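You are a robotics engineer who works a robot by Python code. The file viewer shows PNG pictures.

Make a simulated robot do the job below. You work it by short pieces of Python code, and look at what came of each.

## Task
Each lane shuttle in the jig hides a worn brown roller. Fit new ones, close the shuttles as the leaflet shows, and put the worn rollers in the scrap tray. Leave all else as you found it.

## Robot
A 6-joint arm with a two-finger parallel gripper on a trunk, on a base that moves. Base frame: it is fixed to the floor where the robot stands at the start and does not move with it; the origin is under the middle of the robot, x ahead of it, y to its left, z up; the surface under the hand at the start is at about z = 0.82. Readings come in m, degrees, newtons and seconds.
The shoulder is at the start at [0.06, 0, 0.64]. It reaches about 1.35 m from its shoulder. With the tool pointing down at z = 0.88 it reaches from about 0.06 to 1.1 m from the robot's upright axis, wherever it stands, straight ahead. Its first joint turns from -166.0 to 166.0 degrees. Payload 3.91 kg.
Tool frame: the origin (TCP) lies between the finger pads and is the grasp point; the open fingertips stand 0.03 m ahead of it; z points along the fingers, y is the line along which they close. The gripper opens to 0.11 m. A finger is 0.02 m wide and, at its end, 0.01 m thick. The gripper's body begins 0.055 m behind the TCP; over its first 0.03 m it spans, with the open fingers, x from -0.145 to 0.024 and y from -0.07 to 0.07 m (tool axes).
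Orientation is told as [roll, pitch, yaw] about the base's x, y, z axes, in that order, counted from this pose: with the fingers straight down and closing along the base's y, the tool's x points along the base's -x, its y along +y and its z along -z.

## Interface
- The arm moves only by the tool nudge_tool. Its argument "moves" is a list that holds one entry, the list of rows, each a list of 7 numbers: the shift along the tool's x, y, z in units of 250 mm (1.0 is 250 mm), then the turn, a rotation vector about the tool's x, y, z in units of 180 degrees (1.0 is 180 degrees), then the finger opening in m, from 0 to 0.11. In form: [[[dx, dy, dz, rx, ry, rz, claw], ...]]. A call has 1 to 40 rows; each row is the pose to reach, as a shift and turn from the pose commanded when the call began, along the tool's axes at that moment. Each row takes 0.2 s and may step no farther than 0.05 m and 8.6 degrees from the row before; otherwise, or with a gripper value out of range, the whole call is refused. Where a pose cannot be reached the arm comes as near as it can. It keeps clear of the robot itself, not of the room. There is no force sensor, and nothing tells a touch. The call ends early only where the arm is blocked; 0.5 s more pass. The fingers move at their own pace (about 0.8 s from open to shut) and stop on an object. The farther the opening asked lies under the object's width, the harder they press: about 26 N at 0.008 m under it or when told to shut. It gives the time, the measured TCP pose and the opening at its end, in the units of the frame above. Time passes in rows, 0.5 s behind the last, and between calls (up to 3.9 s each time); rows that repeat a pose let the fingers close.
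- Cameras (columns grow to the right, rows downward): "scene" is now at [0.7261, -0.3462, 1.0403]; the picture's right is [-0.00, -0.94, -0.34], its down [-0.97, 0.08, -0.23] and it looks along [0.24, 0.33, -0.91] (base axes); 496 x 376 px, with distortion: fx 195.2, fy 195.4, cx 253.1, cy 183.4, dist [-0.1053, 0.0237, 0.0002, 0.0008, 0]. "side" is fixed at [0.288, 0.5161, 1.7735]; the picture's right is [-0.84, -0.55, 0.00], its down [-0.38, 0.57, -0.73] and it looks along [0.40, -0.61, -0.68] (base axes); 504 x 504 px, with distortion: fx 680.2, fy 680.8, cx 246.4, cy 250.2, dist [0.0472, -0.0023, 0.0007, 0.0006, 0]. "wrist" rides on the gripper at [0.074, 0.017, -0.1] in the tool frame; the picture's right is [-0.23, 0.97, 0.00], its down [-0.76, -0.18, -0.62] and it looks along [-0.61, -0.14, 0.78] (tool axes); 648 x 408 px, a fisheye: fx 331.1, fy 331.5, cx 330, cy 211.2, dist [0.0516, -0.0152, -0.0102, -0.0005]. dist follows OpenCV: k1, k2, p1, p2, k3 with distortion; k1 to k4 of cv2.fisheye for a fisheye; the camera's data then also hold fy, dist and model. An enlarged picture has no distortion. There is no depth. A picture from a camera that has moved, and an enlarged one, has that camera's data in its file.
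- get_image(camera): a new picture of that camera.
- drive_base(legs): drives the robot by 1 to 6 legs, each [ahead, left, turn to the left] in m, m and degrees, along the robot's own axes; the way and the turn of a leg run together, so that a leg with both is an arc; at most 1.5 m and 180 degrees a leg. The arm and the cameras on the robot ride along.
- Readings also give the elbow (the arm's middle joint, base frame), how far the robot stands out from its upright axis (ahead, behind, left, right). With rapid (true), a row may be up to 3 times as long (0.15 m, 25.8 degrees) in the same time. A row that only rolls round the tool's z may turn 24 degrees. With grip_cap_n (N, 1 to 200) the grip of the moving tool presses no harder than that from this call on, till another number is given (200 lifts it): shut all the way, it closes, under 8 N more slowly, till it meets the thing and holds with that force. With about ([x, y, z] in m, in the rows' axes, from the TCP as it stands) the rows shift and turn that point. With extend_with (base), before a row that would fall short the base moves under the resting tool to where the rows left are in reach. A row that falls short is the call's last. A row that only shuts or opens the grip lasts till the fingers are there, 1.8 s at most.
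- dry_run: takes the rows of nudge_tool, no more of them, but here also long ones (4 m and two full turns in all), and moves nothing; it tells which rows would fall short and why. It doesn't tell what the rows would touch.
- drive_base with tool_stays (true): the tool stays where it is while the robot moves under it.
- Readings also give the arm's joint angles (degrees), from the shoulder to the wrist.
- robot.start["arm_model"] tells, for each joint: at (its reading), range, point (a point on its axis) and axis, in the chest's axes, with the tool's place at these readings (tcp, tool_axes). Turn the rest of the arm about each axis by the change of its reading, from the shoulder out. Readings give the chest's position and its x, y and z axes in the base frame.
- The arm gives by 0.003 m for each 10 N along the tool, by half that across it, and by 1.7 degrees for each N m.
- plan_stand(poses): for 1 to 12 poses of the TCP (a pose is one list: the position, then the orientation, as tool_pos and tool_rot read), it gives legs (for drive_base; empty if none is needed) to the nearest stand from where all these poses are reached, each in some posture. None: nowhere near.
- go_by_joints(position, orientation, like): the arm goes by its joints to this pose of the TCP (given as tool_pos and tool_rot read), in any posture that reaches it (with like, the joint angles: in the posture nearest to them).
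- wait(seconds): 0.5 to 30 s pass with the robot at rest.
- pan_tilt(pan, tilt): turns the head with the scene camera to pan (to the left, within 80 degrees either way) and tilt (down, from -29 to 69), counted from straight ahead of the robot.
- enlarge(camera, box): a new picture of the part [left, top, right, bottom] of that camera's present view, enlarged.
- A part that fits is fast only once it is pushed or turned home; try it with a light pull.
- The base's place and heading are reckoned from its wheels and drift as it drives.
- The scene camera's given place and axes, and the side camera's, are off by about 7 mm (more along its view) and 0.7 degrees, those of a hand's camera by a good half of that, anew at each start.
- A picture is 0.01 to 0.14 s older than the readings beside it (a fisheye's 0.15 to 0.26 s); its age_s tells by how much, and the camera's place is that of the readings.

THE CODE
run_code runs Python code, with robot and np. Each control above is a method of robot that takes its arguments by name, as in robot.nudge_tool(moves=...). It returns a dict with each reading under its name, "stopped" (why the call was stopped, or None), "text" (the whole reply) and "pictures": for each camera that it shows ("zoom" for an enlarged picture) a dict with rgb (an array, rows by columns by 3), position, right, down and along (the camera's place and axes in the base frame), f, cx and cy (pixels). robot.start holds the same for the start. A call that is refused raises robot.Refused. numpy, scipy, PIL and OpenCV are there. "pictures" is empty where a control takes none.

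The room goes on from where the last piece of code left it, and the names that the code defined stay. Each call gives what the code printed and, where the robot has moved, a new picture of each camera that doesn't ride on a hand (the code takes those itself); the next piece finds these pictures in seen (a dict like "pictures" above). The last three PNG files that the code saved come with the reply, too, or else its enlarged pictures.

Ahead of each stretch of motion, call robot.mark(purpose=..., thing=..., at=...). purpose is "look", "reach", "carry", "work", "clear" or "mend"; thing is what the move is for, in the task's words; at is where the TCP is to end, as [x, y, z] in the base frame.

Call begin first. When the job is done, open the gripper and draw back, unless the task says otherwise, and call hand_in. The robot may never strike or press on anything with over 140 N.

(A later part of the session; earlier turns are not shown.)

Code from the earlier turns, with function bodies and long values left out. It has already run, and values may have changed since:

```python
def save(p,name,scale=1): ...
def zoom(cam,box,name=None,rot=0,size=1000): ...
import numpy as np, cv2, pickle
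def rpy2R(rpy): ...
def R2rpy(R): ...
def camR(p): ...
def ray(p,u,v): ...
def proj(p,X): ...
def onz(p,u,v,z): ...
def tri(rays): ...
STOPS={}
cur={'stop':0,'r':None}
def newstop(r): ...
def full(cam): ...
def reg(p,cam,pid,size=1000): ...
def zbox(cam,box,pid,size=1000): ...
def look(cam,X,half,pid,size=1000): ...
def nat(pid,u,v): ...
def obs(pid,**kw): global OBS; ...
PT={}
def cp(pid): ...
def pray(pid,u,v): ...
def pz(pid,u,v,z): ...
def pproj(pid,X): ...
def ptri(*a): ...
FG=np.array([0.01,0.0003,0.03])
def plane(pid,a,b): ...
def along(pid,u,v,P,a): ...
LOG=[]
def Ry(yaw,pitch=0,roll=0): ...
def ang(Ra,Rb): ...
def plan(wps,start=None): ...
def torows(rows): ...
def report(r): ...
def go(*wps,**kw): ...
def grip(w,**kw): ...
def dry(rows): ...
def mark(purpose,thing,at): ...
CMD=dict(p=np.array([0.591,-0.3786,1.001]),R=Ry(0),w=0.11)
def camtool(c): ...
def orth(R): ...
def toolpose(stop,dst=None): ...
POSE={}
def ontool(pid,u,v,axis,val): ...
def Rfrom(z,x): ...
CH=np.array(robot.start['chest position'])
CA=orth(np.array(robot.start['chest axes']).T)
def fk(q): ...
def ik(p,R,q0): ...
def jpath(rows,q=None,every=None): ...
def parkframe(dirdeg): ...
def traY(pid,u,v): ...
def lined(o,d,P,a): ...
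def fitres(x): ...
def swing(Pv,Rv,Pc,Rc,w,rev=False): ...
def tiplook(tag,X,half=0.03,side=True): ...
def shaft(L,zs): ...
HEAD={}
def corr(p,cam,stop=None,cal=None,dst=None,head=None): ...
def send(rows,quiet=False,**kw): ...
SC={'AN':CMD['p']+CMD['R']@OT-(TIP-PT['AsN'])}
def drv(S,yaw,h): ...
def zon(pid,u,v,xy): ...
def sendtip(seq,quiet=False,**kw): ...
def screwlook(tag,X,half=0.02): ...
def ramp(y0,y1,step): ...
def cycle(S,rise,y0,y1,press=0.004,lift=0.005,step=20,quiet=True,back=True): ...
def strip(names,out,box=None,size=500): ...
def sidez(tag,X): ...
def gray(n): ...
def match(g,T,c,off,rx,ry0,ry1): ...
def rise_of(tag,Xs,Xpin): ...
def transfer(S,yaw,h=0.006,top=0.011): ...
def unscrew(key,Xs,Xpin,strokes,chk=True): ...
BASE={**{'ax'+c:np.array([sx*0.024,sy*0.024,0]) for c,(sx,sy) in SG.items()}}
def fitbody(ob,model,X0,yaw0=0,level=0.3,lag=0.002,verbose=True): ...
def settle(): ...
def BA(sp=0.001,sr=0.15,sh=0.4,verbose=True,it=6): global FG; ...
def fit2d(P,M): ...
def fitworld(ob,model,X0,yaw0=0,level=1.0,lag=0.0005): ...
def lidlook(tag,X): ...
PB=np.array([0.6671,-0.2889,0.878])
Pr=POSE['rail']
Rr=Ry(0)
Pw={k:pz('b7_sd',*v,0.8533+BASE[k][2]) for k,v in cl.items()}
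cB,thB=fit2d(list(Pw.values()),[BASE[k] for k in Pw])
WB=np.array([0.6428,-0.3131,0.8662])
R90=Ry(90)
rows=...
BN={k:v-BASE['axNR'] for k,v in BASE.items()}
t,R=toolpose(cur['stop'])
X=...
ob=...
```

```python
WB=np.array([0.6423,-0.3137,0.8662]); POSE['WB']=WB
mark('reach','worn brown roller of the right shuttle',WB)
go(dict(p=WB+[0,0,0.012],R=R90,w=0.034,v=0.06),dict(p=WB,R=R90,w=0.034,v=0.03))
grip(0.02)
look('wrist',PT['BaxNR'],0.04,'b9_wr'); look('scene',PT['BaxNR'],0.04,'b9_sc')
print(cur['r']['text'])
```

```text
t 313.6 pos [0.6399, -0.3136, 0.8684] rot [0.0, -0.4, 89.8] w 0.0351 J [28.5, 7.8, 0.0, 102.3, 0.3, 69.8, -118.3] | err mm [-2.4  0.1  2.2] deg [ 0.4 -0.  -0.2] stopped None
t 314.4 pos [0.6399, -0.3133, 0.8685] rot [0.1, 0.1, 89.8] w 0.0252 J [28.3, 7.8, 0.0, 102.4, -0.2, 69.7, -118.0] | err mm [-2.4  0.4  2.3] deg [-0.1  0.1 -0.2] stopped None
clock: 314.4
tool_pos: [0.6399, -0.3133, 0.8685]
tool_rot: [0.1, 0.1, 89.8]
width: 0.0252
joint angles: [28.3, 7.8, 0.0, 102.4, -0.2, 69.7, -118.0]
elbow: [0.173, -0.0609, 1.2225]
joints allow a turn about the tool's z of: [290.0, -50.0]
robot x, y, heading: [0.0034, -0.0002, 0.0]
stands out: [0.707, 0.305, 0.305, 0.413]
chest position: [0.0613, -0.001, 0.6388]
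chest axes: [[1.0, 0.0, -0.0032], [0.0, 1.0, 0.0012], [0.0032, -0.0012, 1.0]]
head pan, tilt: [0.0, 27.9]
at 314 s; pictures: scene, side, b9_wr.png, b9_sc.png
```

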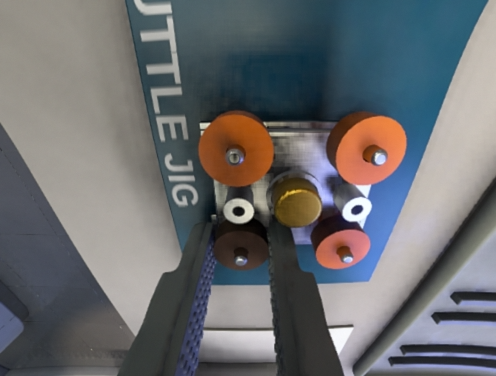

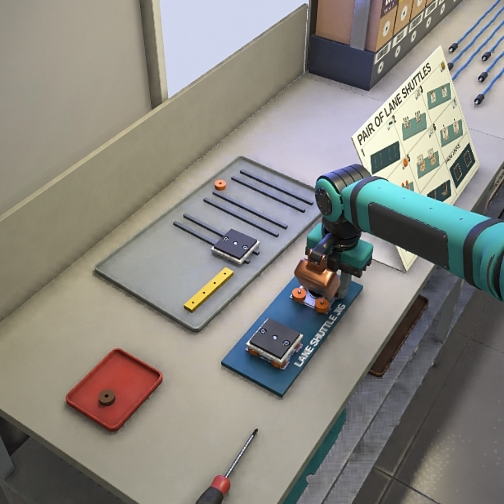

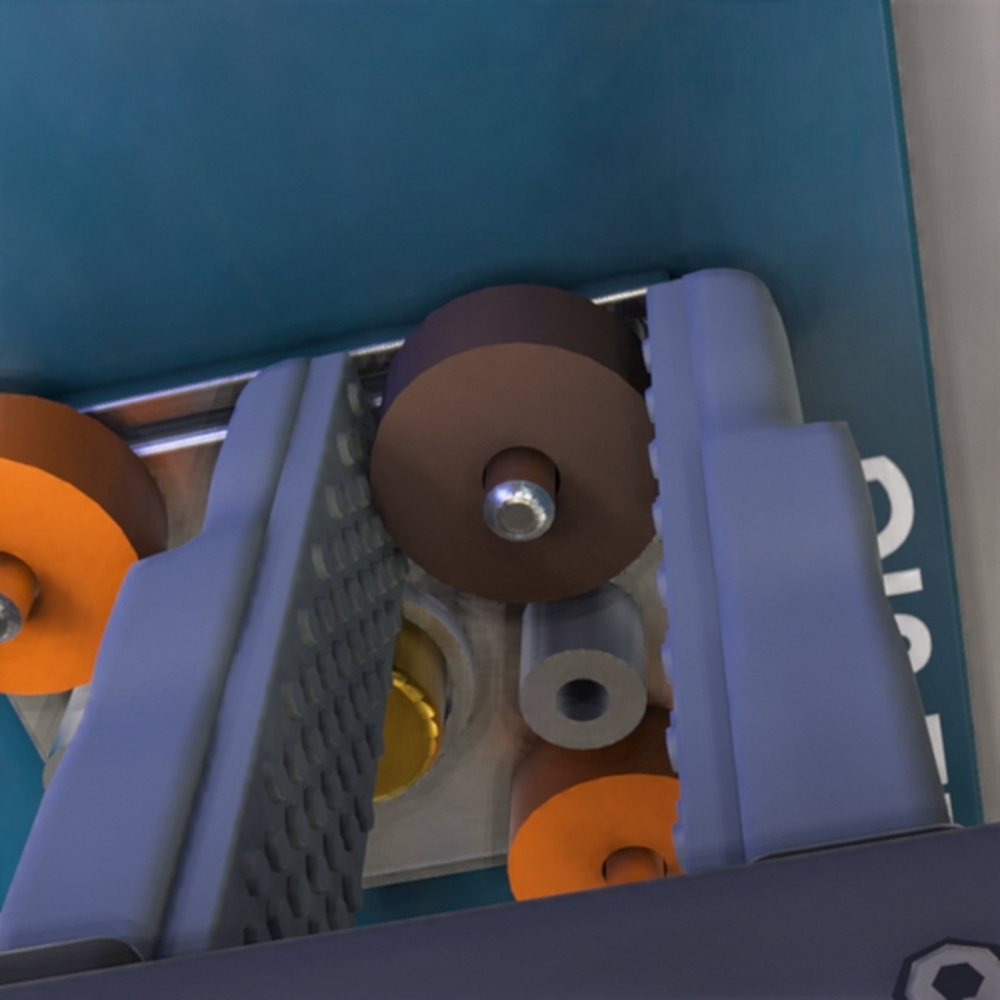

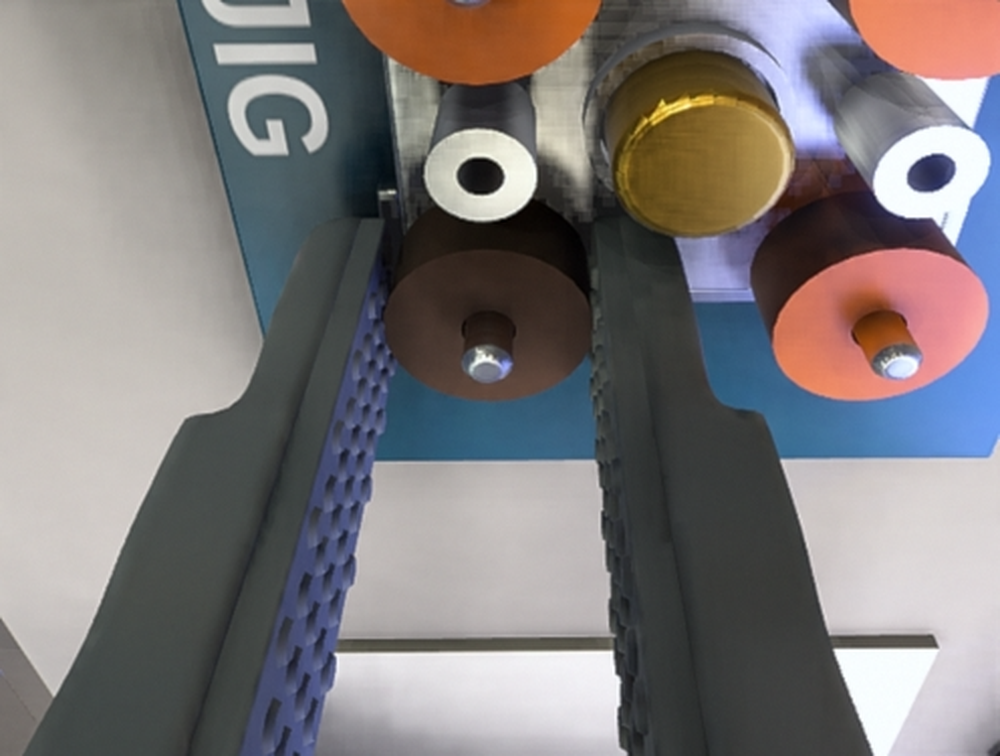

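```python
PS2=np.array([0.846,0.055,0.8553])
mark('carry','worn brown roller of the right shuttle',PS2)
go(dict(p=WB+[0,0,0.026],R=R90,w=0.02,v=0.025))
look('wrist',PT['BaxNR'],0.04,'b10_wr'); look('side',[0.846,0.075,0.825],0.09,'b10_tray')
for uv in [(500,500)]: print(pproj('b10_tray',[0.846,0.055,0.823]))
```

```text
t 316.3 pos [0.6403, -0.3118, 0.8932] rot [0.2, 0.1, 89.8] w 0.0252 J [28.3, 7.2, 0.0, 100.3, -0.1, 72.4, -118.0] | err mm [-2.   1.9  1. ] deg [-0.1  0.2 -0.2] stopped None
[572.3625 432.6729]
at 316 s; pictures: scene, side, b10_wr.png, b10_tray.png
```

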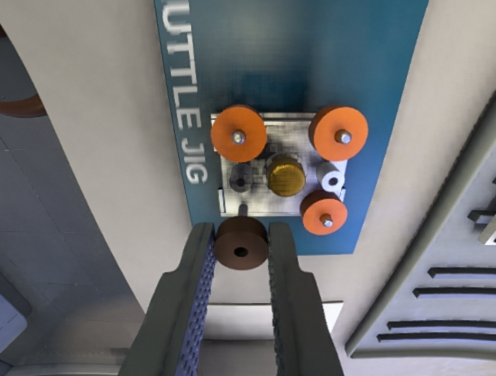

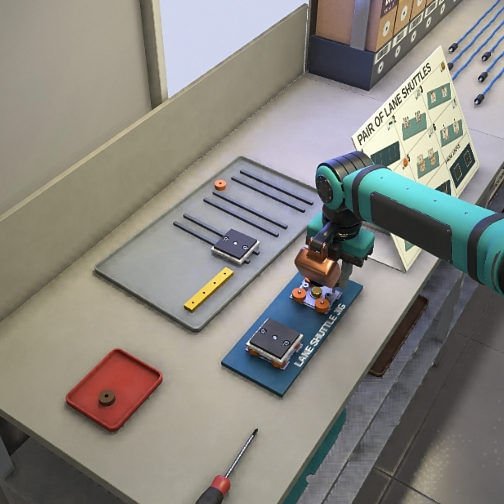

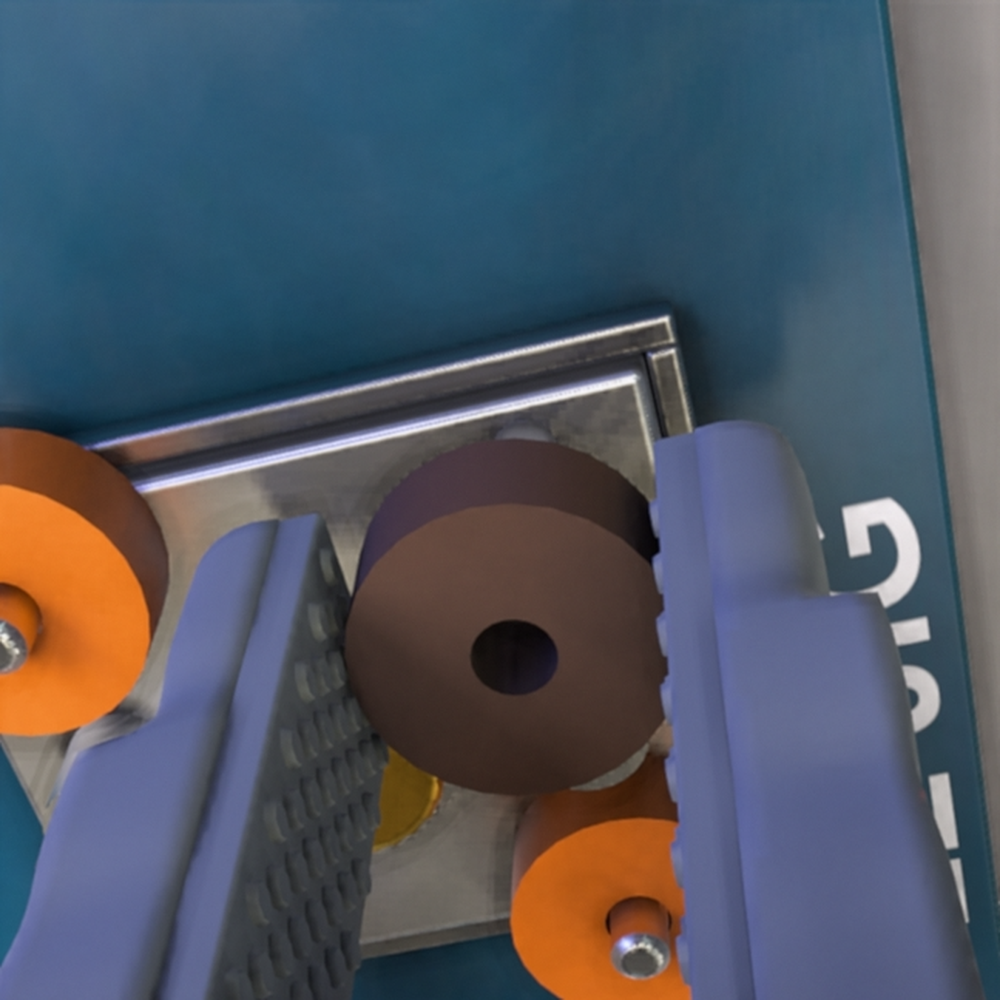

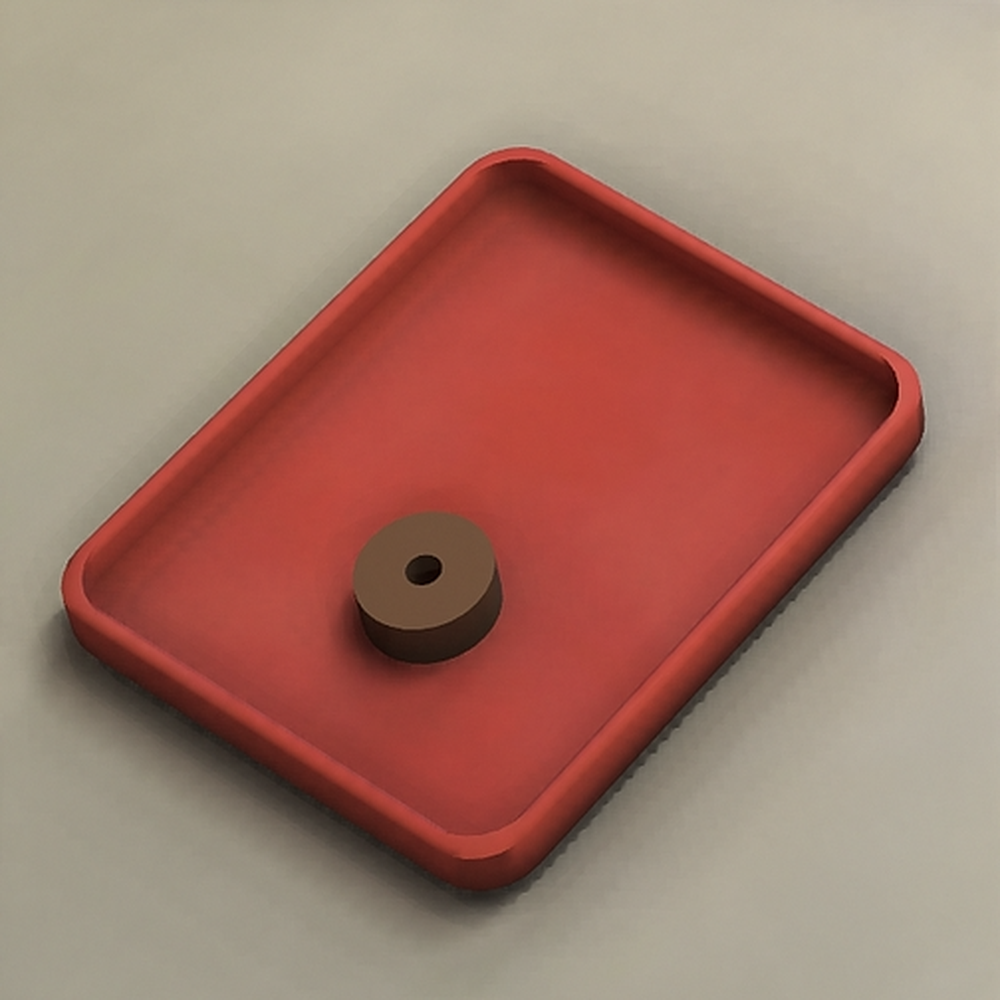

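```python
rows=plan([dict(p=WB+[0.012,0.015,0.055],R=R90,w=0.02,v=0.1),dict(p=PS2+[-0.015,-0.03,0.055],R=R90,w=0.02,v=0.2),dict(p=PS2+[0,0,0.018],R=R90,w=0.02,v=0.1),dict(p=PS2,R=R90,w=0.02,v=0.03)])
jpath(rows); send(rows)
mark('clear','worn brown roller of the right shuttle',PS2+[0,0,0.03])
grip(0.035)
N2=np.array([1.0163,-0.4735,0.8534])
mark('reach','new roller for the right shuttle',N2)
rows=plan([dict(p=PS2+[0,0,0.025],R=R90,w=0.035,v=0.08),dict(p=PS2+[0.012,-0.035,0.055],R=R90,w=0.035,v=0.15),dict(p=N2+[-0.012,0.035,0.055],R=R90,w=0.035,v=0.22),dict(p=N2+[0,0,0.026],R=R90,w=0.035,v=0.08),dict(p=N2+[0,0,0.026],R=R90,w=0.035,t=0.25)])
jpath(rows); send(rows)
look('scene',PT['n2'],0.05,'n2_sc'); look('wrist',PT['n2'],0.05,'n2_wr')
```

```text
rows 19 min [  -4.    8.    0.   85.   -0.   72. -118.] max [ 28.  21.   0. 100.  -0.  77. -86.] maxstep [3.4 1.7 0.  2.2 0.  1.3 3.4]
t 321.2 pos [0.8447, 0.0568, 0.8555] rot [0.2, 0.2, 89.8] w 0.0252 J [-4.2, 20.0, 0.0, 87.0, -0.2, 72.8, -85.6] | err mm [-1.3  1.8  0.2] deg [-0.2  0.2 -0.2] stopped None
t 321.7 pos [0.8446, 0.0569, 0.8552] rot [0.2, 0.2, 89.8] w 0.0353 J [-4.2, 20.0, 0.0, 87.1, -0.2, 72.9, -85.6] | err mm [-1.4  1.9 -0.1] deg [-0.2  0.2 -0.2] stopped None
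rows 21 min [  -4.   20.    0.    9.   -0.   73. -116.] max [ 26.  63.   0.  87.   0. 108. -86.] maxstep [ 2.8  8.3  0.  16.   0.   7.7  2.8]
t 325.9 pos [1.0048, -0.4478, 0.9066] rot [-0.1, 0.0, 89.7] w 0.0353 J [25.4, 58.8, 0.0, 13.3, 0.1, 107.4, -115.1] | err mm [-11.5  25.7  27.2] deg [-0.  -0.1 -0.3] stopped stopped in row 18: the arm was blocked; the commanded pose is now the measured one
clock: 325.9
tool_pos: [1.0048, -0.4478, 0.9066]
tool_rot: [-0.1, 0.0, 89.7]
width: 0.0353
joint angles: [25.4, 58.8, 0.0, 13.3, 0.1, 107.4, -115.1]
elbow: [0.5387, -0.2282, 0.9059]
out of reach, approached as far as the arm can: row 17 (row 17: the arm is stretched; short by 0.009 m and 0.0 degrees)
joints allow a turn about the tool's z of: [260.0, -30.0]
robot x, y, heading: [0.0034, -0.0002, 0.0]
stands out: [1.068, 0.304, 0.305, 0.548]
chest position: [0.0642, -0.0018, 0.6387]
chest axes: [[1.0, -0.0002, -0.0062], [0.0002, 1.0, 0.0026], [0.0062, -0.0026, 1.0]]
head pan, tilt: [0.0, 27.9]
stopped in row 18: the arm was blocked; the commanded pose is now the measured one
Traceback (most recent call last):
  File "code100", line 8, in <module>
    jpath(rows); send(rows)
                 ~~~~^^^^^^
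  File "code46", line 9, in send
    if r['stopped']: report(r); print(r['text']); raise RuntimeError('stopped')
                                                  ^^^^^^^^^^^^^^^^^^^^^^^^^^^^^
RuntimeError: stopped
at 326 s; pictures: scene, side
```

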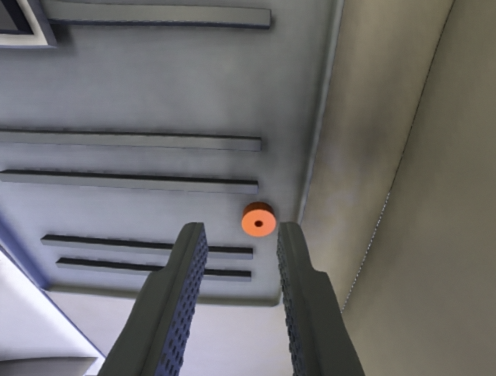

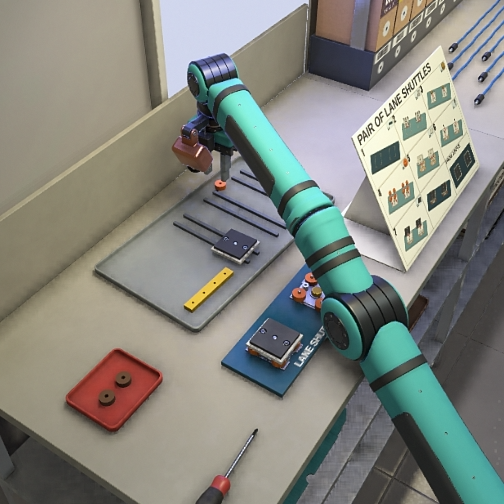

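```python
print(cur['r']['text'])
look('side',[0.52,-0.22,0.86],0.14,'el_sd')
q=np.array(cur['r']['joint angles']); print(fk(q)[0],fk(q)[2])
print(robot.start['arm_model'])
for i,(p_,R_,w_) in enumerate(rows):
    if i>=12: 
        qq,e=ik(p_,R_,q); print(i+1,p_,np.round(qq,1),fk(qq)[2][3],round(e,2))
```

```text
clock: 325.9
tool_pos: [1.0048, -0.4478, 0.9066]
tool_rot: [-0.1, 0.0, 89.7]
width: 0.0353
joint angles: [25.4, 58.8, 0.0, 13.3, 0.1, 107.4, -115.1]
elbow: [0.5387, -0.2282, 0.9059]
out of reach, approached as far as the arm can: row 17 (row 17: the arm is stretched; short by 0.009 m and 0.0 degrees)
joints allow a turn about the tool's z of: [260.0, -30.0]
robot x, y, heading: [0.0034, -0.0002, 0.0]
stands out: [1.068, 0.304, 0.305, 0.548]
chest position: [0.0642, -0.0018, 0.6387]
chest axes: [[1.0, -0.0002, -0.0062], [0.0002, 1.0, 0.0026], [0.0062, -0.0026, 1.0]]
head pan, tilt: [0.0, 27.9]
stopped in row 18: the arm was blocked; the commanded pose is now the measured one
[ 0.9989 -0.4456  0.9165] [array([ 0.06  , -0.0002,  0.4917]), array([ 0.06  , -0.0002,  0.6417]), array([ 0.5397, -0.2279,  0.9093]), array([ 0.6773, -0.2933,  1.0071]), array([ 0.9971, -0.4452,  1.1215]), array([ 0.9977, -0.4453,  1.0515])]
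{'at': [35.58, 5.18, 0.0, 91.46, 0.04, 83.26, -35.59], 'range': [[-164.0, 164.0], [-84.0, 118.0], [0.0, 0.0], [2.0, 147.0], [-164.0, 164.0], [-115.0, 115.0], [-172.0, 172.0]], 'point': [[-0.0015, 0.0007, -0.1493], [-0.0019, 0.0009, 0.0007], [0.0106, -0.0081, 0.1779], [0.0773, -0.0561, 0.5872], [0.223, -0.1604, 0.6135], [0.5237, -0.3755, 0.5717], [0.524, -0.3756, 0.5017]], 'axis': [[0.003, -0.0015, -1.0], [0.5819, 0.8133, 0.0006], [0.0, 0.0, 0.0], [0.5819, 0.8133, 0.0006], [0.8082, -0.5781, -0.1123], [0.5819, 0.8132, 0.0013], [0.0049, -0.002, -1.0]], 'slides': [False, False, False, False, False, False, False], 'tcp': [0.5247, -0.3759, 0.3667], 'tool_axes': [[-1.0, 0.0, -0.0049], [0.0, 1.0, -0.002], [0.0049, -0.002, -1.0]]}
13 [ 0.9702 -0.3317  0.9088] [  20.    40.8    0.    48.4   -0.    90.8 -110. ] [ 0.6207 -0.2044  1.1089] 0.0
14 [ 0.9829 -0.3715  0.9087] [  21.9   45.1    0.    40.7   -0.    94.2 -111.9] [ 0.6387 -0.2331  1.0863] 0.0
15 [ 0.9961 -0.4129  0.9083] [  23.8   51.3    0.    29.1    0.    99.6 -113.8] [ 0.6605 -0.2649  1.0514] 0.0
16 [ 1.0052 -0.441   0.9044] [  25.    59.5    0.    13.1    0.   107.3 -115. ] [ 0.6833 -0.2909  0.9987] 0.0
17 [ 1.0096 -0.4539  0.8956] [  25.5   61.9    0.     9.3    0.   108.  -115.5] [ 0.6877 -0.3001  0.98  ] 2.02
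18 [ 1.0136 -0.4656  0.8859] [  26.    62.5    0.     9.3    0.   106.8 -116. ] [ 0.6882 -0.3068  0.9731] 3.88
19 [ 1.016  -0.4727  0.8801] [  26.3   62.8    0.     9.3    0.   106.  -116.3] [ 0.6884 -0.3108  0.9689] 5.04
20 [ 1.0163 -0.4735  0.8794] [  26.3   62.9    0.     9.3    0.   105.9 -116.3] [ 0.6884 -0.3113  0.9684] 5.17
21 [ 1.0163 -0.4735  0.8794] [  26.3   62.9    0.     9.3    0.   105.9 -116.3] [ 0.6884 -0.3113  0.9684] 5.17
at 326 s; pictures: el_sd.png
```

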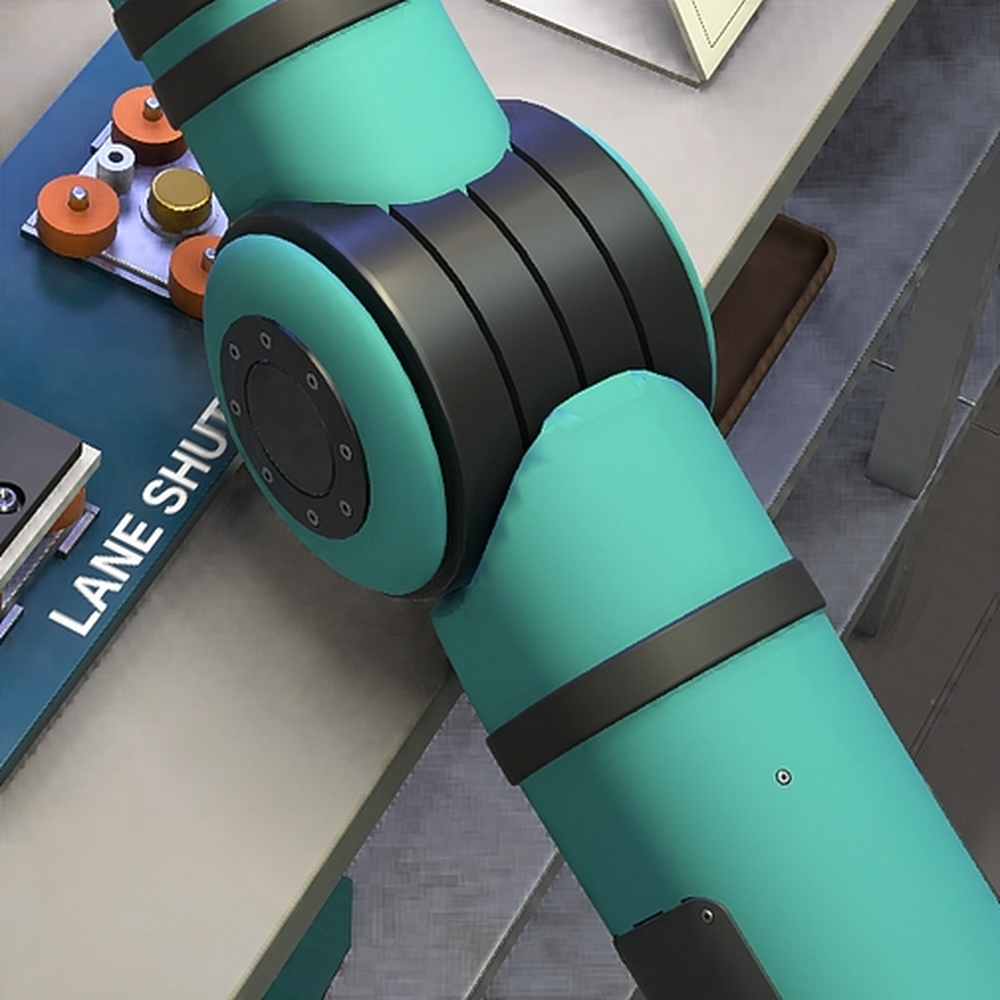

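```python
print(CH,CA)
def chk(p,R,q0,sh):
    q,e=ik(np.array(p)-sh,R,q0); pts=fk(q)[2]; return np.round(q,0),np.round(pts[2]+sh,3),np.round(pts[3]+sh,3),round(e,2)
for sh in ([0,0,0],[0.08,0,0]):
    sh=np.array(sh,float); print('shift',sh)
    print('n2',chk(N2,R90,[26,45,0,40,0,90,-116],sh))
    print('WB',chk(WB,R90,[28,8,0,100,0,70,-118],sh))
    print('lidB',chk(PB,Ry(0),[25,8,0,100,0,70,-25],sh))
    for k in SC: print(k,chk(drv(SC[k],0,0)[0],Ry(0),[20,8,0,90,0,80,-20],sh))
    for q0 in ([-16,20,0,100,0,70,16],):
        print('edge_v',chk(*POSE['drv_edge_v'],[-17,5,0,100,0,70,99],sh))
    print('home',chk(*POSE['drv_home'],[1,45,0,45,0,80,-103],sh))
print([ (k,STOPS[k].keys()) for k in (51,)])
print(STOPS[51]); print(STOPS[50])
print(robot.plan_stand(poses=[list(N2)+[0,0,90],list(WB)+[0,0,90]]))
```

```text
[ 0.0619 -0.0011  0.641 ] [[ 1.      0.      0.003 ]
 [ 0.      1.     -0.0015]
 [-0.003   0.0015  1.    ]]
shift [0. 0. 0.]
n2 (array([  26.,   64.,    0.,    9.,    0.,  106., -116.]), array([ 0.556, -0.246,  0.858]), array([ 0.695, -0.314,  0.952]), np.float64(0.83))
WB (array([  28.,    8.,    0.,  102.,   -0.,   69., -118.]), array([ 0.177, -0.063,  1.221]), array([ 0.336, -0.149,  1.203]), np.float64(0.0))
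lidB (array([ 25.,   9.,   0., 100.,  -0.,  71., -25.]), array([ 0.187, -0.06 ,  1.219]), array([ 0.35 , -0.138,  1.206]), np.float64(0.0))
AN (array([ 13.,   0.,   0.,  96.,  -0.,  84., -13.]), array([ 0.107, -0.011,  1.234]), array([ 0.281, -0.052,  1.263]), np.float64(0.0))
AF (array([ 12.,   5.,   0.,  90.,  -0.,  85., -12.]), array([ 0.153, -0.02 ,  1.229]), array([ 0.327, -0.058,  1.259]), np.float64(0.0))
BF (array([ 25.,   9.,   0.,  85.,  -0.,  86., -25.]), array([ 0.189, -0.059,  1.219]), array([ 0.351, -0.133,  1.252]), np.float64(0.0))
BN (array([ 26.,   5.,   0.,  90.,  -0.,  85., -26.]), array([ 0.149, -0.044,  1.228]), array([ 0.309, -0.123,  1.258]), np.float64(0.0))
edge_v (array([-17.,  -1.,   0., 114.,  -0.,  67.,  99.]), array([0.091, 0.01 , 1.235]), array([0.263, 0.062, 1.209]), np.float64(0.0))
home (array([   2.,   40.,    0.,   56.,    3.,   74., -105.]), array([ 0.473, -0.012,  1.07 ]), array([ 0.652, -0.018,  1.097]), np.float64(0.0))
shift [0.08 0.   0.  ]
n2 (array([  28.,   44.,    0.,   48.,   -0.,   88., -118.]), array([ 0.534, -0.213,  1.033]), array([ 0.689, -0.297,  1.073]), np.float64(0.0))
WB (array([  32.,    2.,    0.,  110.,   -0.,   68., -122.]), array([ 0.197, -0.036,  1.232]), array([ 0.349, -0.131,  1.21 ]), np.float64(0.0))
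lidB (array([ 29.,   3.,   0., 108.,  -0.,  69., -29.]), array([ 0.204, -0.035,  1.232]), array([ 0.362, -0.122,  1.214]), np.float64(0.0))
AN (array([ 15.,  -7.,   0., 103.,  -0.,  84., -15.]), array([0.112, 0.008, 1.236]), array([ 0.284, -0.04 ,  1.264]), np.float64(0.0))
AF (array([ 14.,  -3.,   0.,  99.,  -0.,  84., -14.]), array([ 0.156, -0.004,  1.236]), array([ 0.33 , -0.048,  1.264]), np.float64(0.0))
BF (array([ 28.,   2.,   0.,  93.,  -0.,  84., -28.]), array([ 0.202, -0.033,  1.232]), array([ 0.36 , -0.116,  1.261]), np.float64(0.0))
BN (array([ 30.,  -2.,   0.,  98.,  -0.,  84., -30.]), array([ 0.165, -0.014,  1.236]), array([ 0.32 , -0.103,  1.263]), np.float64(0.0))
edge_v (array([-20.,  -9.,   0., 122.,  -0.,  67., 102.]), array([ 0.099, -0.015,  1.235]), array([0.268, 0.046, 1.209]), np.float64(0.0))
home (array([   2.,   30.,    0.,   72.,    3.,   68., -105.]), array([ 0.477, -0.011,  1.131]), array([ 0.658, -0.017,  1.139]), np.float64(0.0))
[(51, dict_keys(['stopped', 'clock', 'tool_pos', 'tool_rot', 'width', 'joint angles', 'elbow', "joints allow a turn about the tool's z of", 'robot x, y, heading', 'stands out', 'chest position', 'chest axes', 'head pan, tilt']))]
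{'stopped': None, 'clock': 239.2, 'tool_pos': [0.5923, 0.1699, 0.8346], 'tool_rot': [-2.0, -86.3, -83.4], 'width': 0.0324, 'joint angles': [-36.0, 16.0, 0.0, 117.9, -64.5, 109.3, 139.4], 'elbow': [0.2262, 0.1212, 1.1963], "joints allow a turn about the tool's z of": [0.0, -280.0], 'robot x, y, heading': [0.0034, -0.0002, 0.0], 'stands out': [0.646, 0.305, 0.432, 0.305], 'chest position': [0.0633, 0.0014, 0.6395], 'chest axes': [[1.0, 0.0, -0.0035], [0.0, 1.0, -0.0017], [0.0035, 0.0017, 1.0]], 'head pan, tilt': [0.0, 27.9]}
{'stopped': None, 'clock': 231.5, 'tool_pos': [0.6411, -0.2902, 1.0292], 'tool_rot': [-0.1, 0.0, 142.0], 'width': 0.0324, 'joint angles': [26.6, 4.9, 0.0, 88.8, 0.1, 86.1, -168.6], 'elbow': [0.1433, -0.0424, 1.2303], "joints allow a turn about the tool's z of": [340.0, 0.0], 'robot x, y, heading': [0.0034, -0.0002, 0.0], 'stands out': [0.712, 0.305, 0.305, 0.375], 'chest position': [0.0618, -0.0021, 0.6394], 'chest axes': [[1.0, 0.0, -0.0032], [0.0, 1.0, 0.0011], [0.0032, -0.0011, 1.0]], 'head pan, tilt': [0.0, 27.9]}
{'stopped': None, 'text': 'legs: [[0.15, -0.225, 0.0]]', 'legs': [[0.15, -0.225, 0.0]], 'pictures': {}}
at 326 s; pictures: scene, side
```

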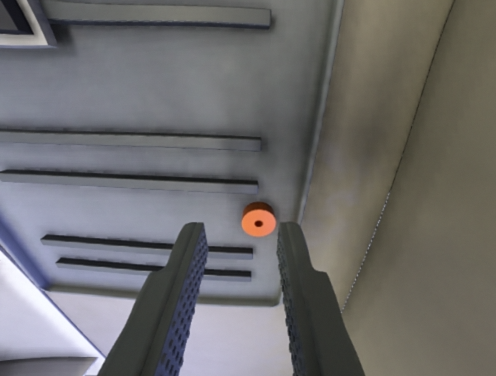

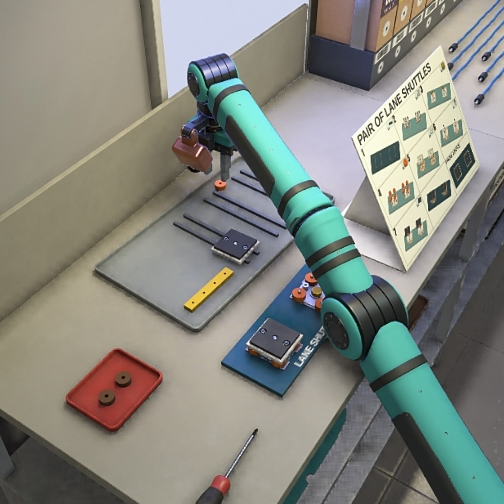

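```python
Pe,Re=POSE['drv_edge']
for sh in ([0,0,0],[0.05,0,0],[0.06,0,0],[0.08,0,0],[0.06,-0.03,0],[0.05,-0.05,0],[0.04,-0.07,0]):
    sh=np.array(sh,float); print('shift',sh)
    print('  n2',chk(N2,R90,[26,45,0,40,0,90,-116],sh))
    print('  edge',chk(Pe,Re,[-36,16,0,118,-64,109,139],sh))
    print('  edge+.05',chk(Pe+[0,0,0.05],Re,[-36,16,0,118,-64,109,139],sh))
```

```text
shift [0. 0. 0.]
  n2 (array([  26.,   64.,    0.,    9.,    0.,  106., -116.]), array([ 0.556, -0.246,  0.858]), array([ 0.695, -0.314,  0.952]), np.float64(0.83))
  edge (array([-36.,  17.,   0., 118., -65., 109., 140.]), array([0.234, 0.126, 1.196]), array([0.362, 0.218, 1.106]), np.float64(0.0))
  edge+.05 (array([-36.,  14.,   0., 116., -66., 111., 135.]), array([0.21 , 0.108, 1.207]), array([0.343, 0.205, 1.132]), np.float64(0.0))
shift [0.05 0.   0.  ]
  n2 (array([  28.,   49.,    0.,   40.,   -0.,   92., -118.]), array([ 0.533, -0.221,  0.997]), array([ 0.687, -0.301,  1.048]), np.float64(0.0))
  edge (array([-39.,  14.,   0., 122., -62., 110., 142.]), array([0.254, 0.115, 1.207]), array([0.375, 0.212, 1.113]), np.float64(0.0))
  edge+.05 (array([-39.,  10.,   0., 120., -64., 113., 137.]), array([0.229, 0.095, 1.216]), array([0.356, 0.197, 1.138]), np.float64(0.0))
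shift [0.06 0.   0.  ]
  n2 (array([  28.,   47.,    0.,   43.,   -0.,   90., -118.]), array([ 0.533, -0.218,  1.01 ]), array([ 0.687, -0.3  ,  1.057]), np.float64(0.0))
  edge (array([-39.,  13.,   0., 123., -61., 110., 143.]), array([0.258, 0.113, 1.209]), array([0.378, 0.21 , 1.115]), np.float64(0.0))
  edge+.05 (array([-39.,  10.,   0., 121., -63., 113., 137.]), array([0.233, 0.092, 1.218]), array([0.359, 0.195, 1.139]), np.float64(0.0))
shift [0.08 0.   0.  ]
  n2 (array([  28.,   44.,    0.,   48.,   -0.,   88., -118.]), array([ 0.534, -0.213,  1.033]), array([ 0.689, -0.297,  1.073]), np.float64(0.0))
  edge (array([-41.,  12.,   0., 125., -60., 111., 144.]), array([0.266, 0.108, 1.213]), array([0.383, 0.208, 1.117]), np.float64(0.0))
  edge+.05 (array([-41.,   8.,   0., 123., -62., 114., 138.]), array([0.241, 0.086, 1.221]), array([0.364, 0.191, 1.141]), np.float64(0.0))
shift [ 0.06 -0.03  0.  ]
  n2 (array([  26.,   45.,    0.,   47.,   -0.,   88., -116.]), array([ 0.525, -0.23 ,  1.028]), array([ 0.683, -0.309,  1.069]), np.float64(0.0))
  edge (array([-41.,  15.,   0., 121., -60., 112., 143.]), array([0.265, 0.098, 1.204]), array([0.381, 0.201, 1.111]), np.float64(0.0))
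  edge+.05 (array([-41.,  11.,   0., 119., -62., 115., 138.]), array([0.241, 0.077, 1.214]), array([0.364, 0.185, 1.136]), np.float64(0.0))
shift [ 0.05 -0.05  0.  ]
  n2 (array([  25.,   45.,    0.,   47.,   -0.,   88., -115.]), array([ 0.52 , -0.241,  1.028]), array([ 0.679, -0.316,  1.069]), np.float64(0.0))
  edge (array([-42.,  16.,   0., 119., -59., 113., 142.]), array([0.265, 0.09 , 1.198]), array([0.381, 0.196, 1.108]), np.float64(0.0))
  edge+.05 (array([-42.,  13.,   0., 116., -61., 116., 137.]), array([0.243, 0.07 , 1.209]), array([0.364, 0.181, 1.133]), np.float64(0.0))
shift [ 0.04 -0.07  0.  ]
  n2 (array([  24.,   45.,    0.,   46.,   -0.,   88., -114.]), array([ 0.515, -0.253,  1.027]), array([ 0.676, -0.324,  1.068]), np.float64(0.0))
  edge (array([-43.,  18.,   0., 116., -59., 114., 142.]), array([0.265, 0.083, 1.192]), array([0.381, 0.191, 1.104]), np.float64(0.0))
  edge+.05 (array([-43.,  15.,   0., 114., -61., 116., 137.]), array([0.243, 0.063, 1.203]), array([0.365, 0.176, 1.129]), np.float64(0.0))
at 326 s; pictures: none, as the robot has not moved
```

```python
mark('mend','new roller for the right shuttle',cur['r']['tool_pos'])
r=robot.drive_base(legs=[[0.06,0,0]],tool_stays=True)
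print(r['text']); newstop(r)
for c,p in r['pictures'].items(): cur['full'][c]=p
print(r['pictures'].keys())
```

```text
clock: 327.8
tool_pos: [1.0014, -0.4464, 0.9057]
tool_rot: [-0.1, 0.1, 89.7]
width: 0.0353
joint angles: [26.8, 43.1, 0.0, 43.8, 0.1, 92.7, -116.6]
elbow: [0.5103, -0.1977, 1.0401]
robot x, y, heading: [0.0576, 0.0017, 0.0]
stands out: [0.999, 0.304, 0.305, 0.547]
chest position: [0.122, -0.001, 0.6384]
chest axes: [[1.0, -0.0001, -0.0055], [0.0001, 1.0, 0.0024], [0.0055, -0.0024, 1.0]]
head pan, tilt: [0.0, 27.9]
dict_keys([])
at 328 s; pictures: scene, side
```

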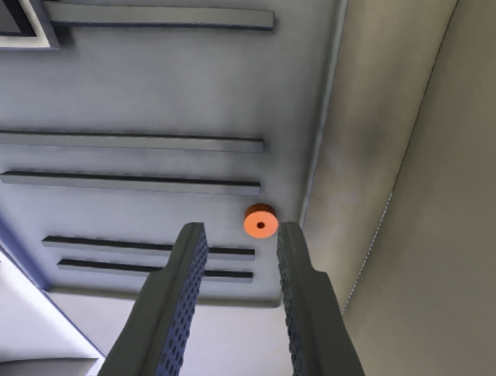

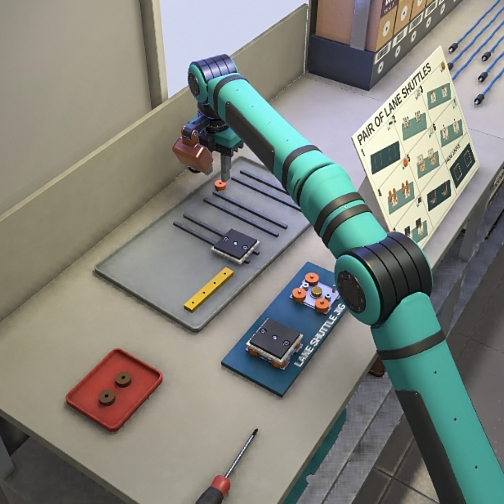

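```python
CH=CH+np.array([0.058,0.0008,0])
CMD.update(p=np.array([1.0029,-0.4474,0.9047]),R=Ry(89.8),w=0.035)
print(Ry(89.8)); print(rpy2R([-0.1,0.1,89.7]))
LOG.append((cur['stop'],dict(CMD),None))
cur['full']={}
look('scene',PT['n2'],0.05,'n2_sc'); look('wrist',PT['n2'],0.05,'n2_wr')
print(fk(np.array(cur['r']['joint angles']))[0])
```

```text
[[-0.0035 -1.      0.    ]
 [-1.      0.0035  0.    ]
 [ 0.      0.     -1.    ]]
[[-0.0052 -1.      0.0017]
 [-1.      0.0052 -0.0018]
 [ 0.0017 -0.0017 -1.    ]]
[ 0.9965 -0.4427  0.9137]
at 328 s; pictures: n2_sc.png, n2_wr.png
```

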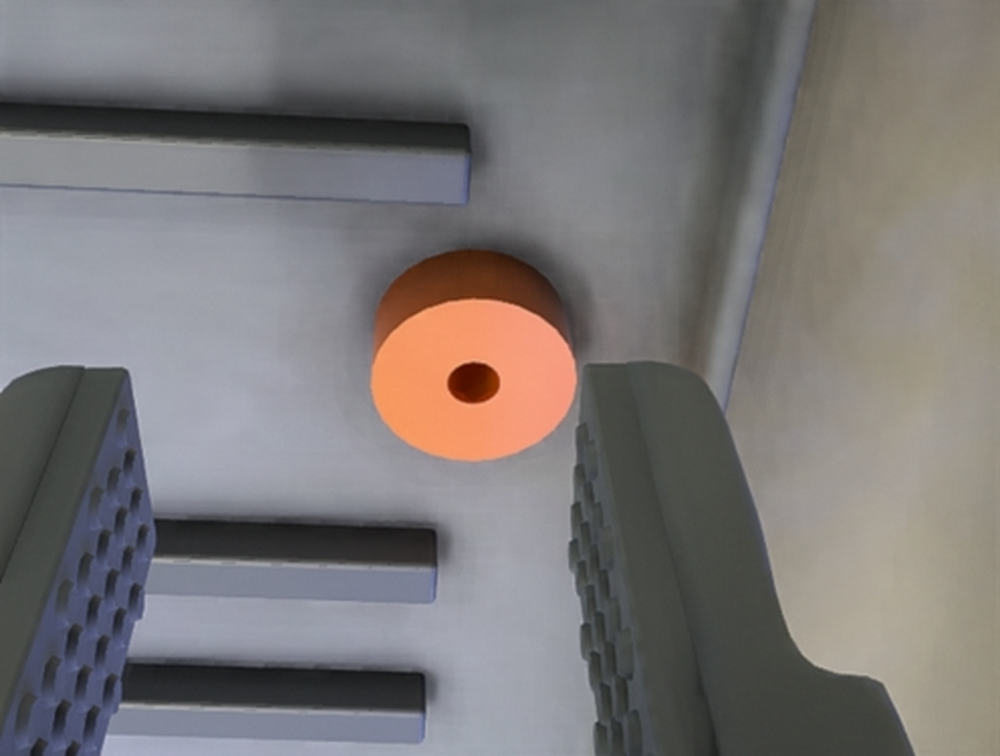

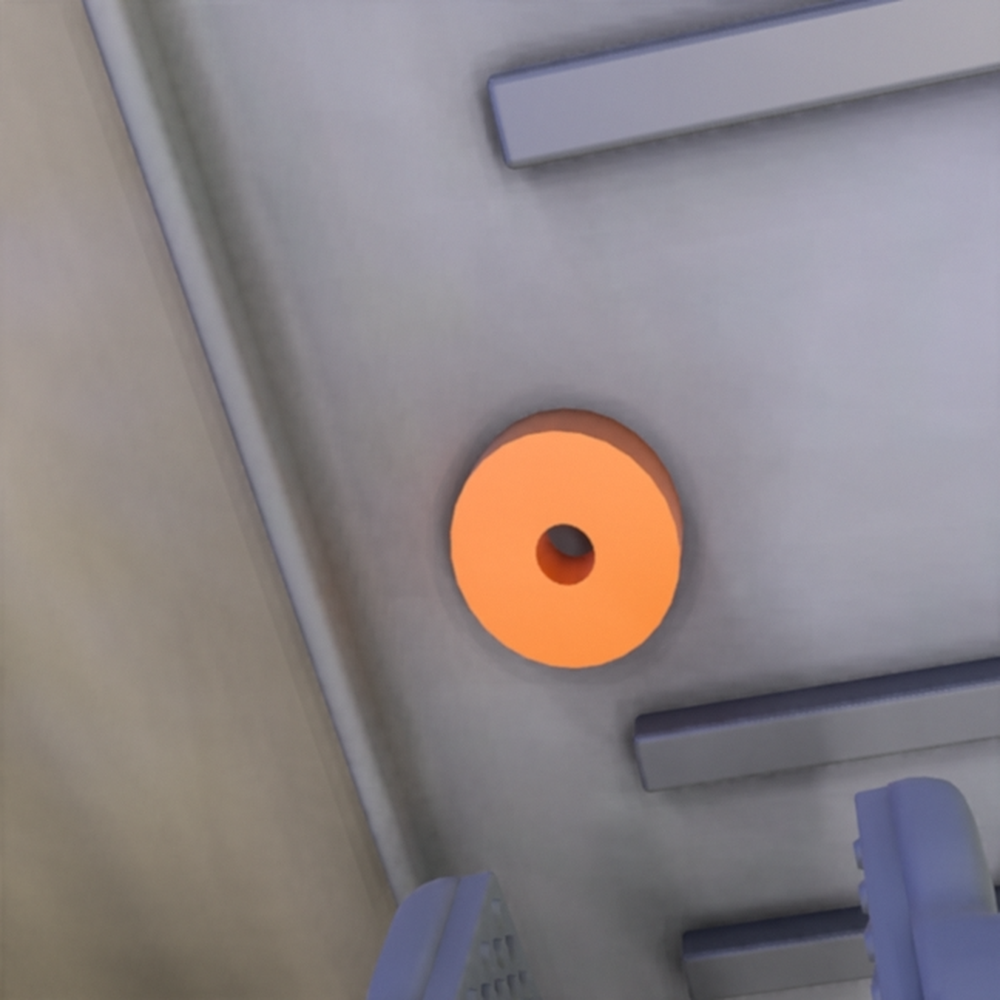

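```python
MN={k:PT[k]-np.array([1.0145,-0.4726,0.8339]) for k in ('r4FR','r5FR')}; MN['n2']=np.zeros(3)
ob={'n2_sc':{'n2':(473.5,382.5),'r4FR':(467,204),'r5FR':(435,602),(-1,1):(128,368),(-1,-1):(583,364)},
    'n2_wr':{'n2':(565.5,554),'r4FR':(636,735),'r5FR':(491,83),(1,-1):(491,872),(1,1):(857,793)}}
fitbody(ob,MN,PT['n2'])
print(ptri(('n2_sc',473.5,382.5),('n2_wr',565.5,554)) if 0 else '')
```

```text
resid n2_sc (-1, 1) [10.7 -0.3]
  resid n2_sc (-1, -1) [14.8  0.5]
  resid n2_wr r4FR [-4.8 -2.5]
body - tcp mm [ 10.1  -26.05 -72.11] tilt [0.38 0.03] yaw 0.05 head [ 0.5  -0.02] lag 2.25 rms 1.69 | in cmd frame [ 1.013  -0.4735  0.8326]
at 328 s; pictures: none, as the robot has not moved
```

```python
st=cur['stop']; t,R=toolpose(st)
for pid,uvs in (('n2_wr',{'n2':(565.5,554),'r4FR':(636,735),'r5FR':(491,83)}),('n2_sc',{'n2':(473.5,382.5),'r4FR':(467,204),'r5FR':(435,602)})):
    for k,uv in uvs.items(): print(pid,k,pz(pid,*uv,0.8339+MN[k][2])-MN[k]-t)
print(t,HEAD[st])
```

```text
n2_wr n2 [ 0.0097 -0.0269 -0.0718]
n2_wr r4FR [ 0.0093 -0.0266 -0.0718]
n2_wr r5FR [ 0.0095 -0.0263 -0.0718]
n2_sc n2 [ 0.0104 -0.0259 -0.0718]
n2_sc r4FR [ 0.0106 -0.0263 -0.0718]
n2_sc r5FR [ 0.0106 -0.0256 -0.0718]
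[ 1.0014 -0.4464  0.9057] [ 0.0088 -0.0003]
at 328 s; pictures: none, as the robot has not moved
```

```python
N2=np.array([1.0128,-0.4738,0.854])
mark('reach','new roller for the right shuttle',N2)
rows=plan([dict(p=N2+[0,0,0.028],R=R90,w=0.033,v=0.06),dict(p=N2+[0,0,0.012],R=R90,w=0.032,v=0.05),dict(p=N2,R=R90,w=0.032,v=0.03)])
Q=jpath(rows); print(fk(Q[-1])[2][2])
send(rows)
grip(0.02)
look('scene',PT['n2'],0.04,'n3_sc'); look('wrist',PT['n2'],0.04,'n3_wr')
```

```text
rows 9 min [  27.   45.    0.   39.   -0.   90. -118.] max [  28.   48.    0.   43.   -0.   93. -117.] maxstep [0.3 1.  0.  1.3 0.  1.1 0.4]
[ 0.5295 -0.2176  1.0112]
t 330.5 pos [1.011, -0.4721, 0.8539] rot [0.0, -0.1, 89.7] w 0.0326 J [27.9, 45.8, 0.0, 44.2, 0.2, 89.8, -117.7] | err mm [-1.8  1.7 -0.1] deg [ 0.1 -0.  -0.3] stopped None
t 331.6 pos [1.0109, -0.4717, 0.8542] rot [-0.2, 0.1, 89.8] w 0.0243 J [27.9, 45.5, 0.0, 44.6, 0.1, 89.3, -117.7] | err mm [-1.9  2.1  0.2] deg [-0.1 -0.2 -0.2] stopped None
at 332 s; pictures: scene, side, n3_sc.png, n3_wr.png
```

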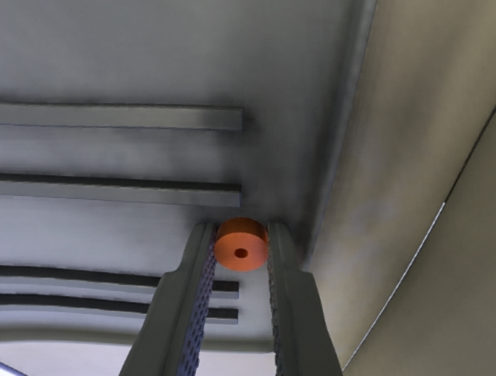

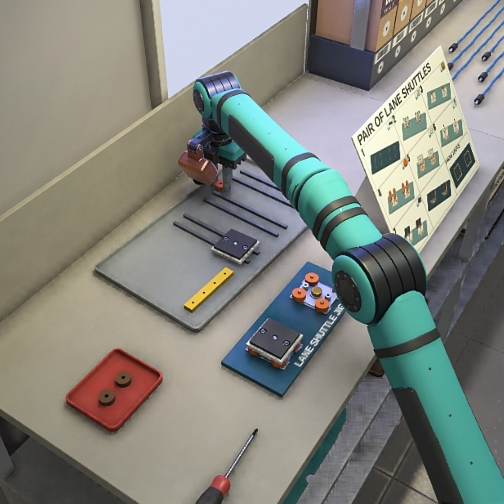

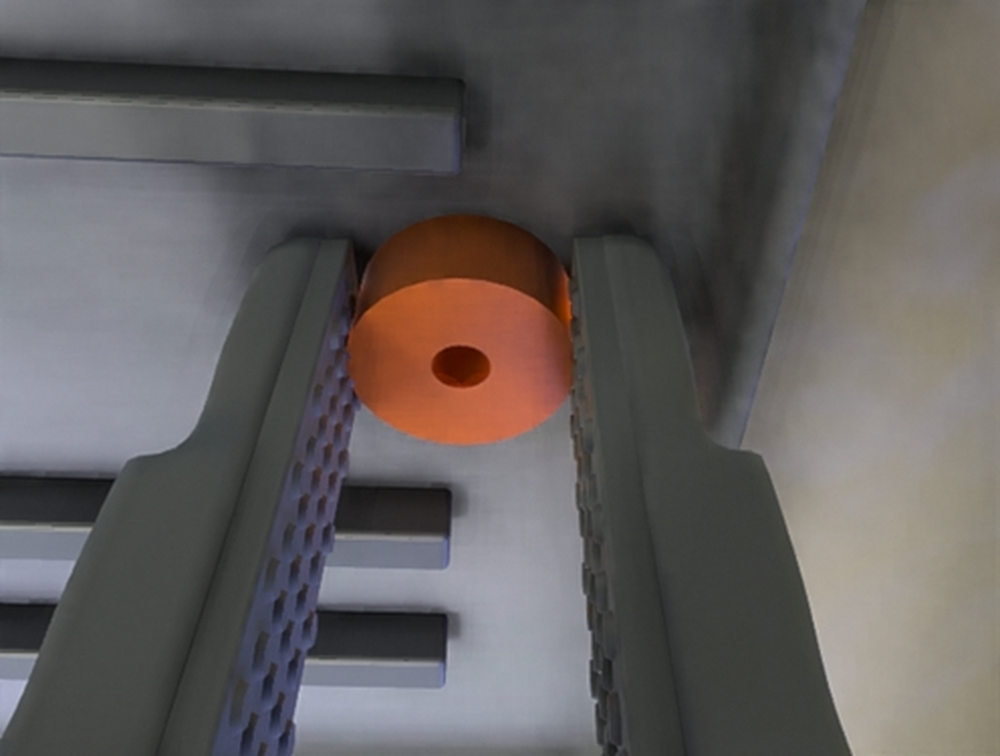

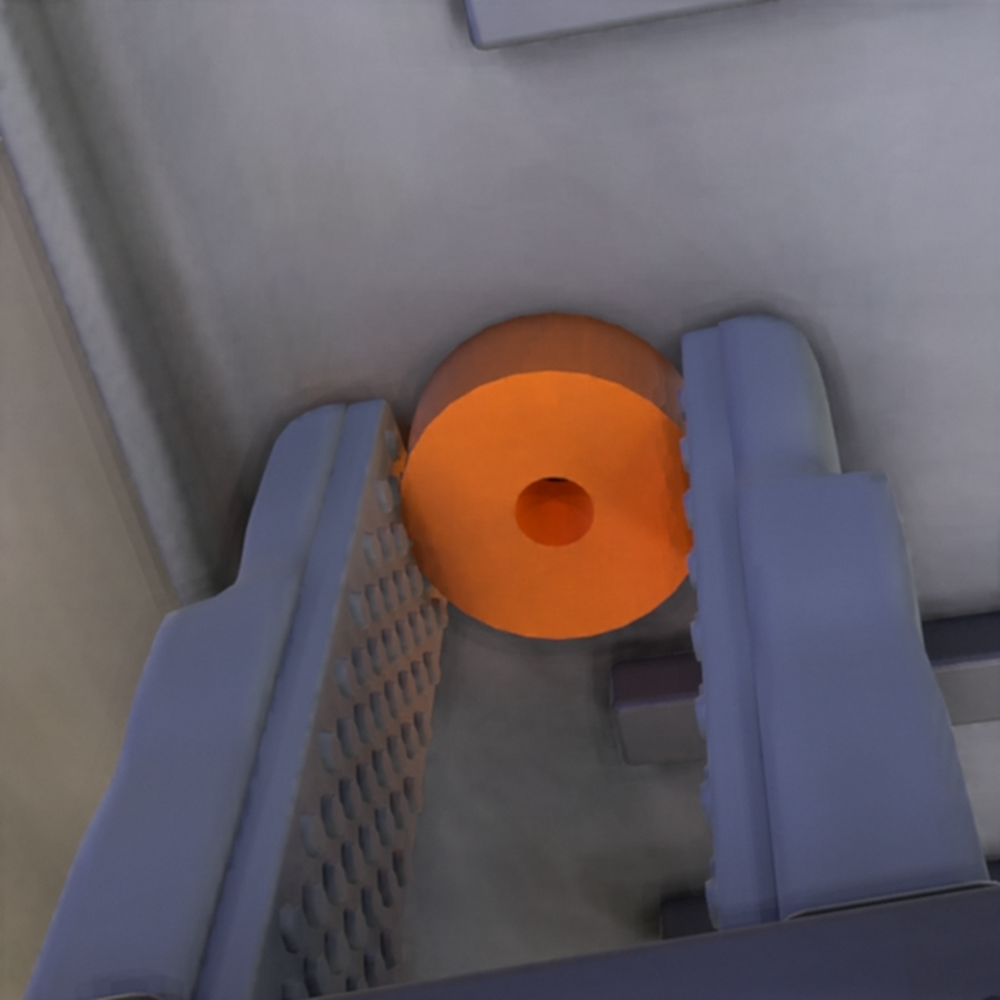

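```python
HB=np.array([0.6405,-0.3137,0.8895])
mark('carry','new roller for the right shuttle',[0.6405,-0.3137,0.874])
rows=plan([dict(p=N2+[0,0,0.022],R=R90,w=0.02,v=0.06),dict(p=N2+[-0.02,0.03,0.055],R=R90,w=0.02,v=0.12),dict(p=np.array([0.90,-0.35,0.918]),R=R90,w=0.02,v=0.18),dict(p=np.array([0.80,-0.318,0.92]),R=R90,w=0.02,v=0.18),dict(p=HB+[0.015,0,0.026],R=R90,w=0.02,v=0.16),dict(p=HB,R=R90,w=0.02,v=0.05),dict(p=HB,R=R90,w=0.02,t=0.3)])
Q=jpath(rows); print(min(fk(q)[2][2][2] for q in Q))
send(rows)
X=PT['BaxNR']+[0.008,0.01,0.005]
look('scene',X,0.05,'n4_sc'); look('wrist',X,0.05,'n4_wr'); look('side',PT['BaxNR'],0.035,'n4_sd')
```

```text
rows 22 min [  24.    3.    0.   41.   -0.   71. -121.] max [  31.   47.    0.  106.   -0.   93. -114.] maxstep [1.2 4.4 0.  7.3 0.  2.8 1.2]
1.009617711243177
t 336.0 pos [0.6384, -0.3107, 0.891] rot [-0.1, 0.0, 89.8] w 0.0243 J [30.9, 2.3, 0.0, 106.5, 0.1, 70.9, -120.8] | err mm [-2.1  3.   1.5] deg [-0.  -0.1 -0.2] stopped None
at 336 s; pictures: scene, side, n4_sc.png, n4_wr.png, n4_sd.png
```

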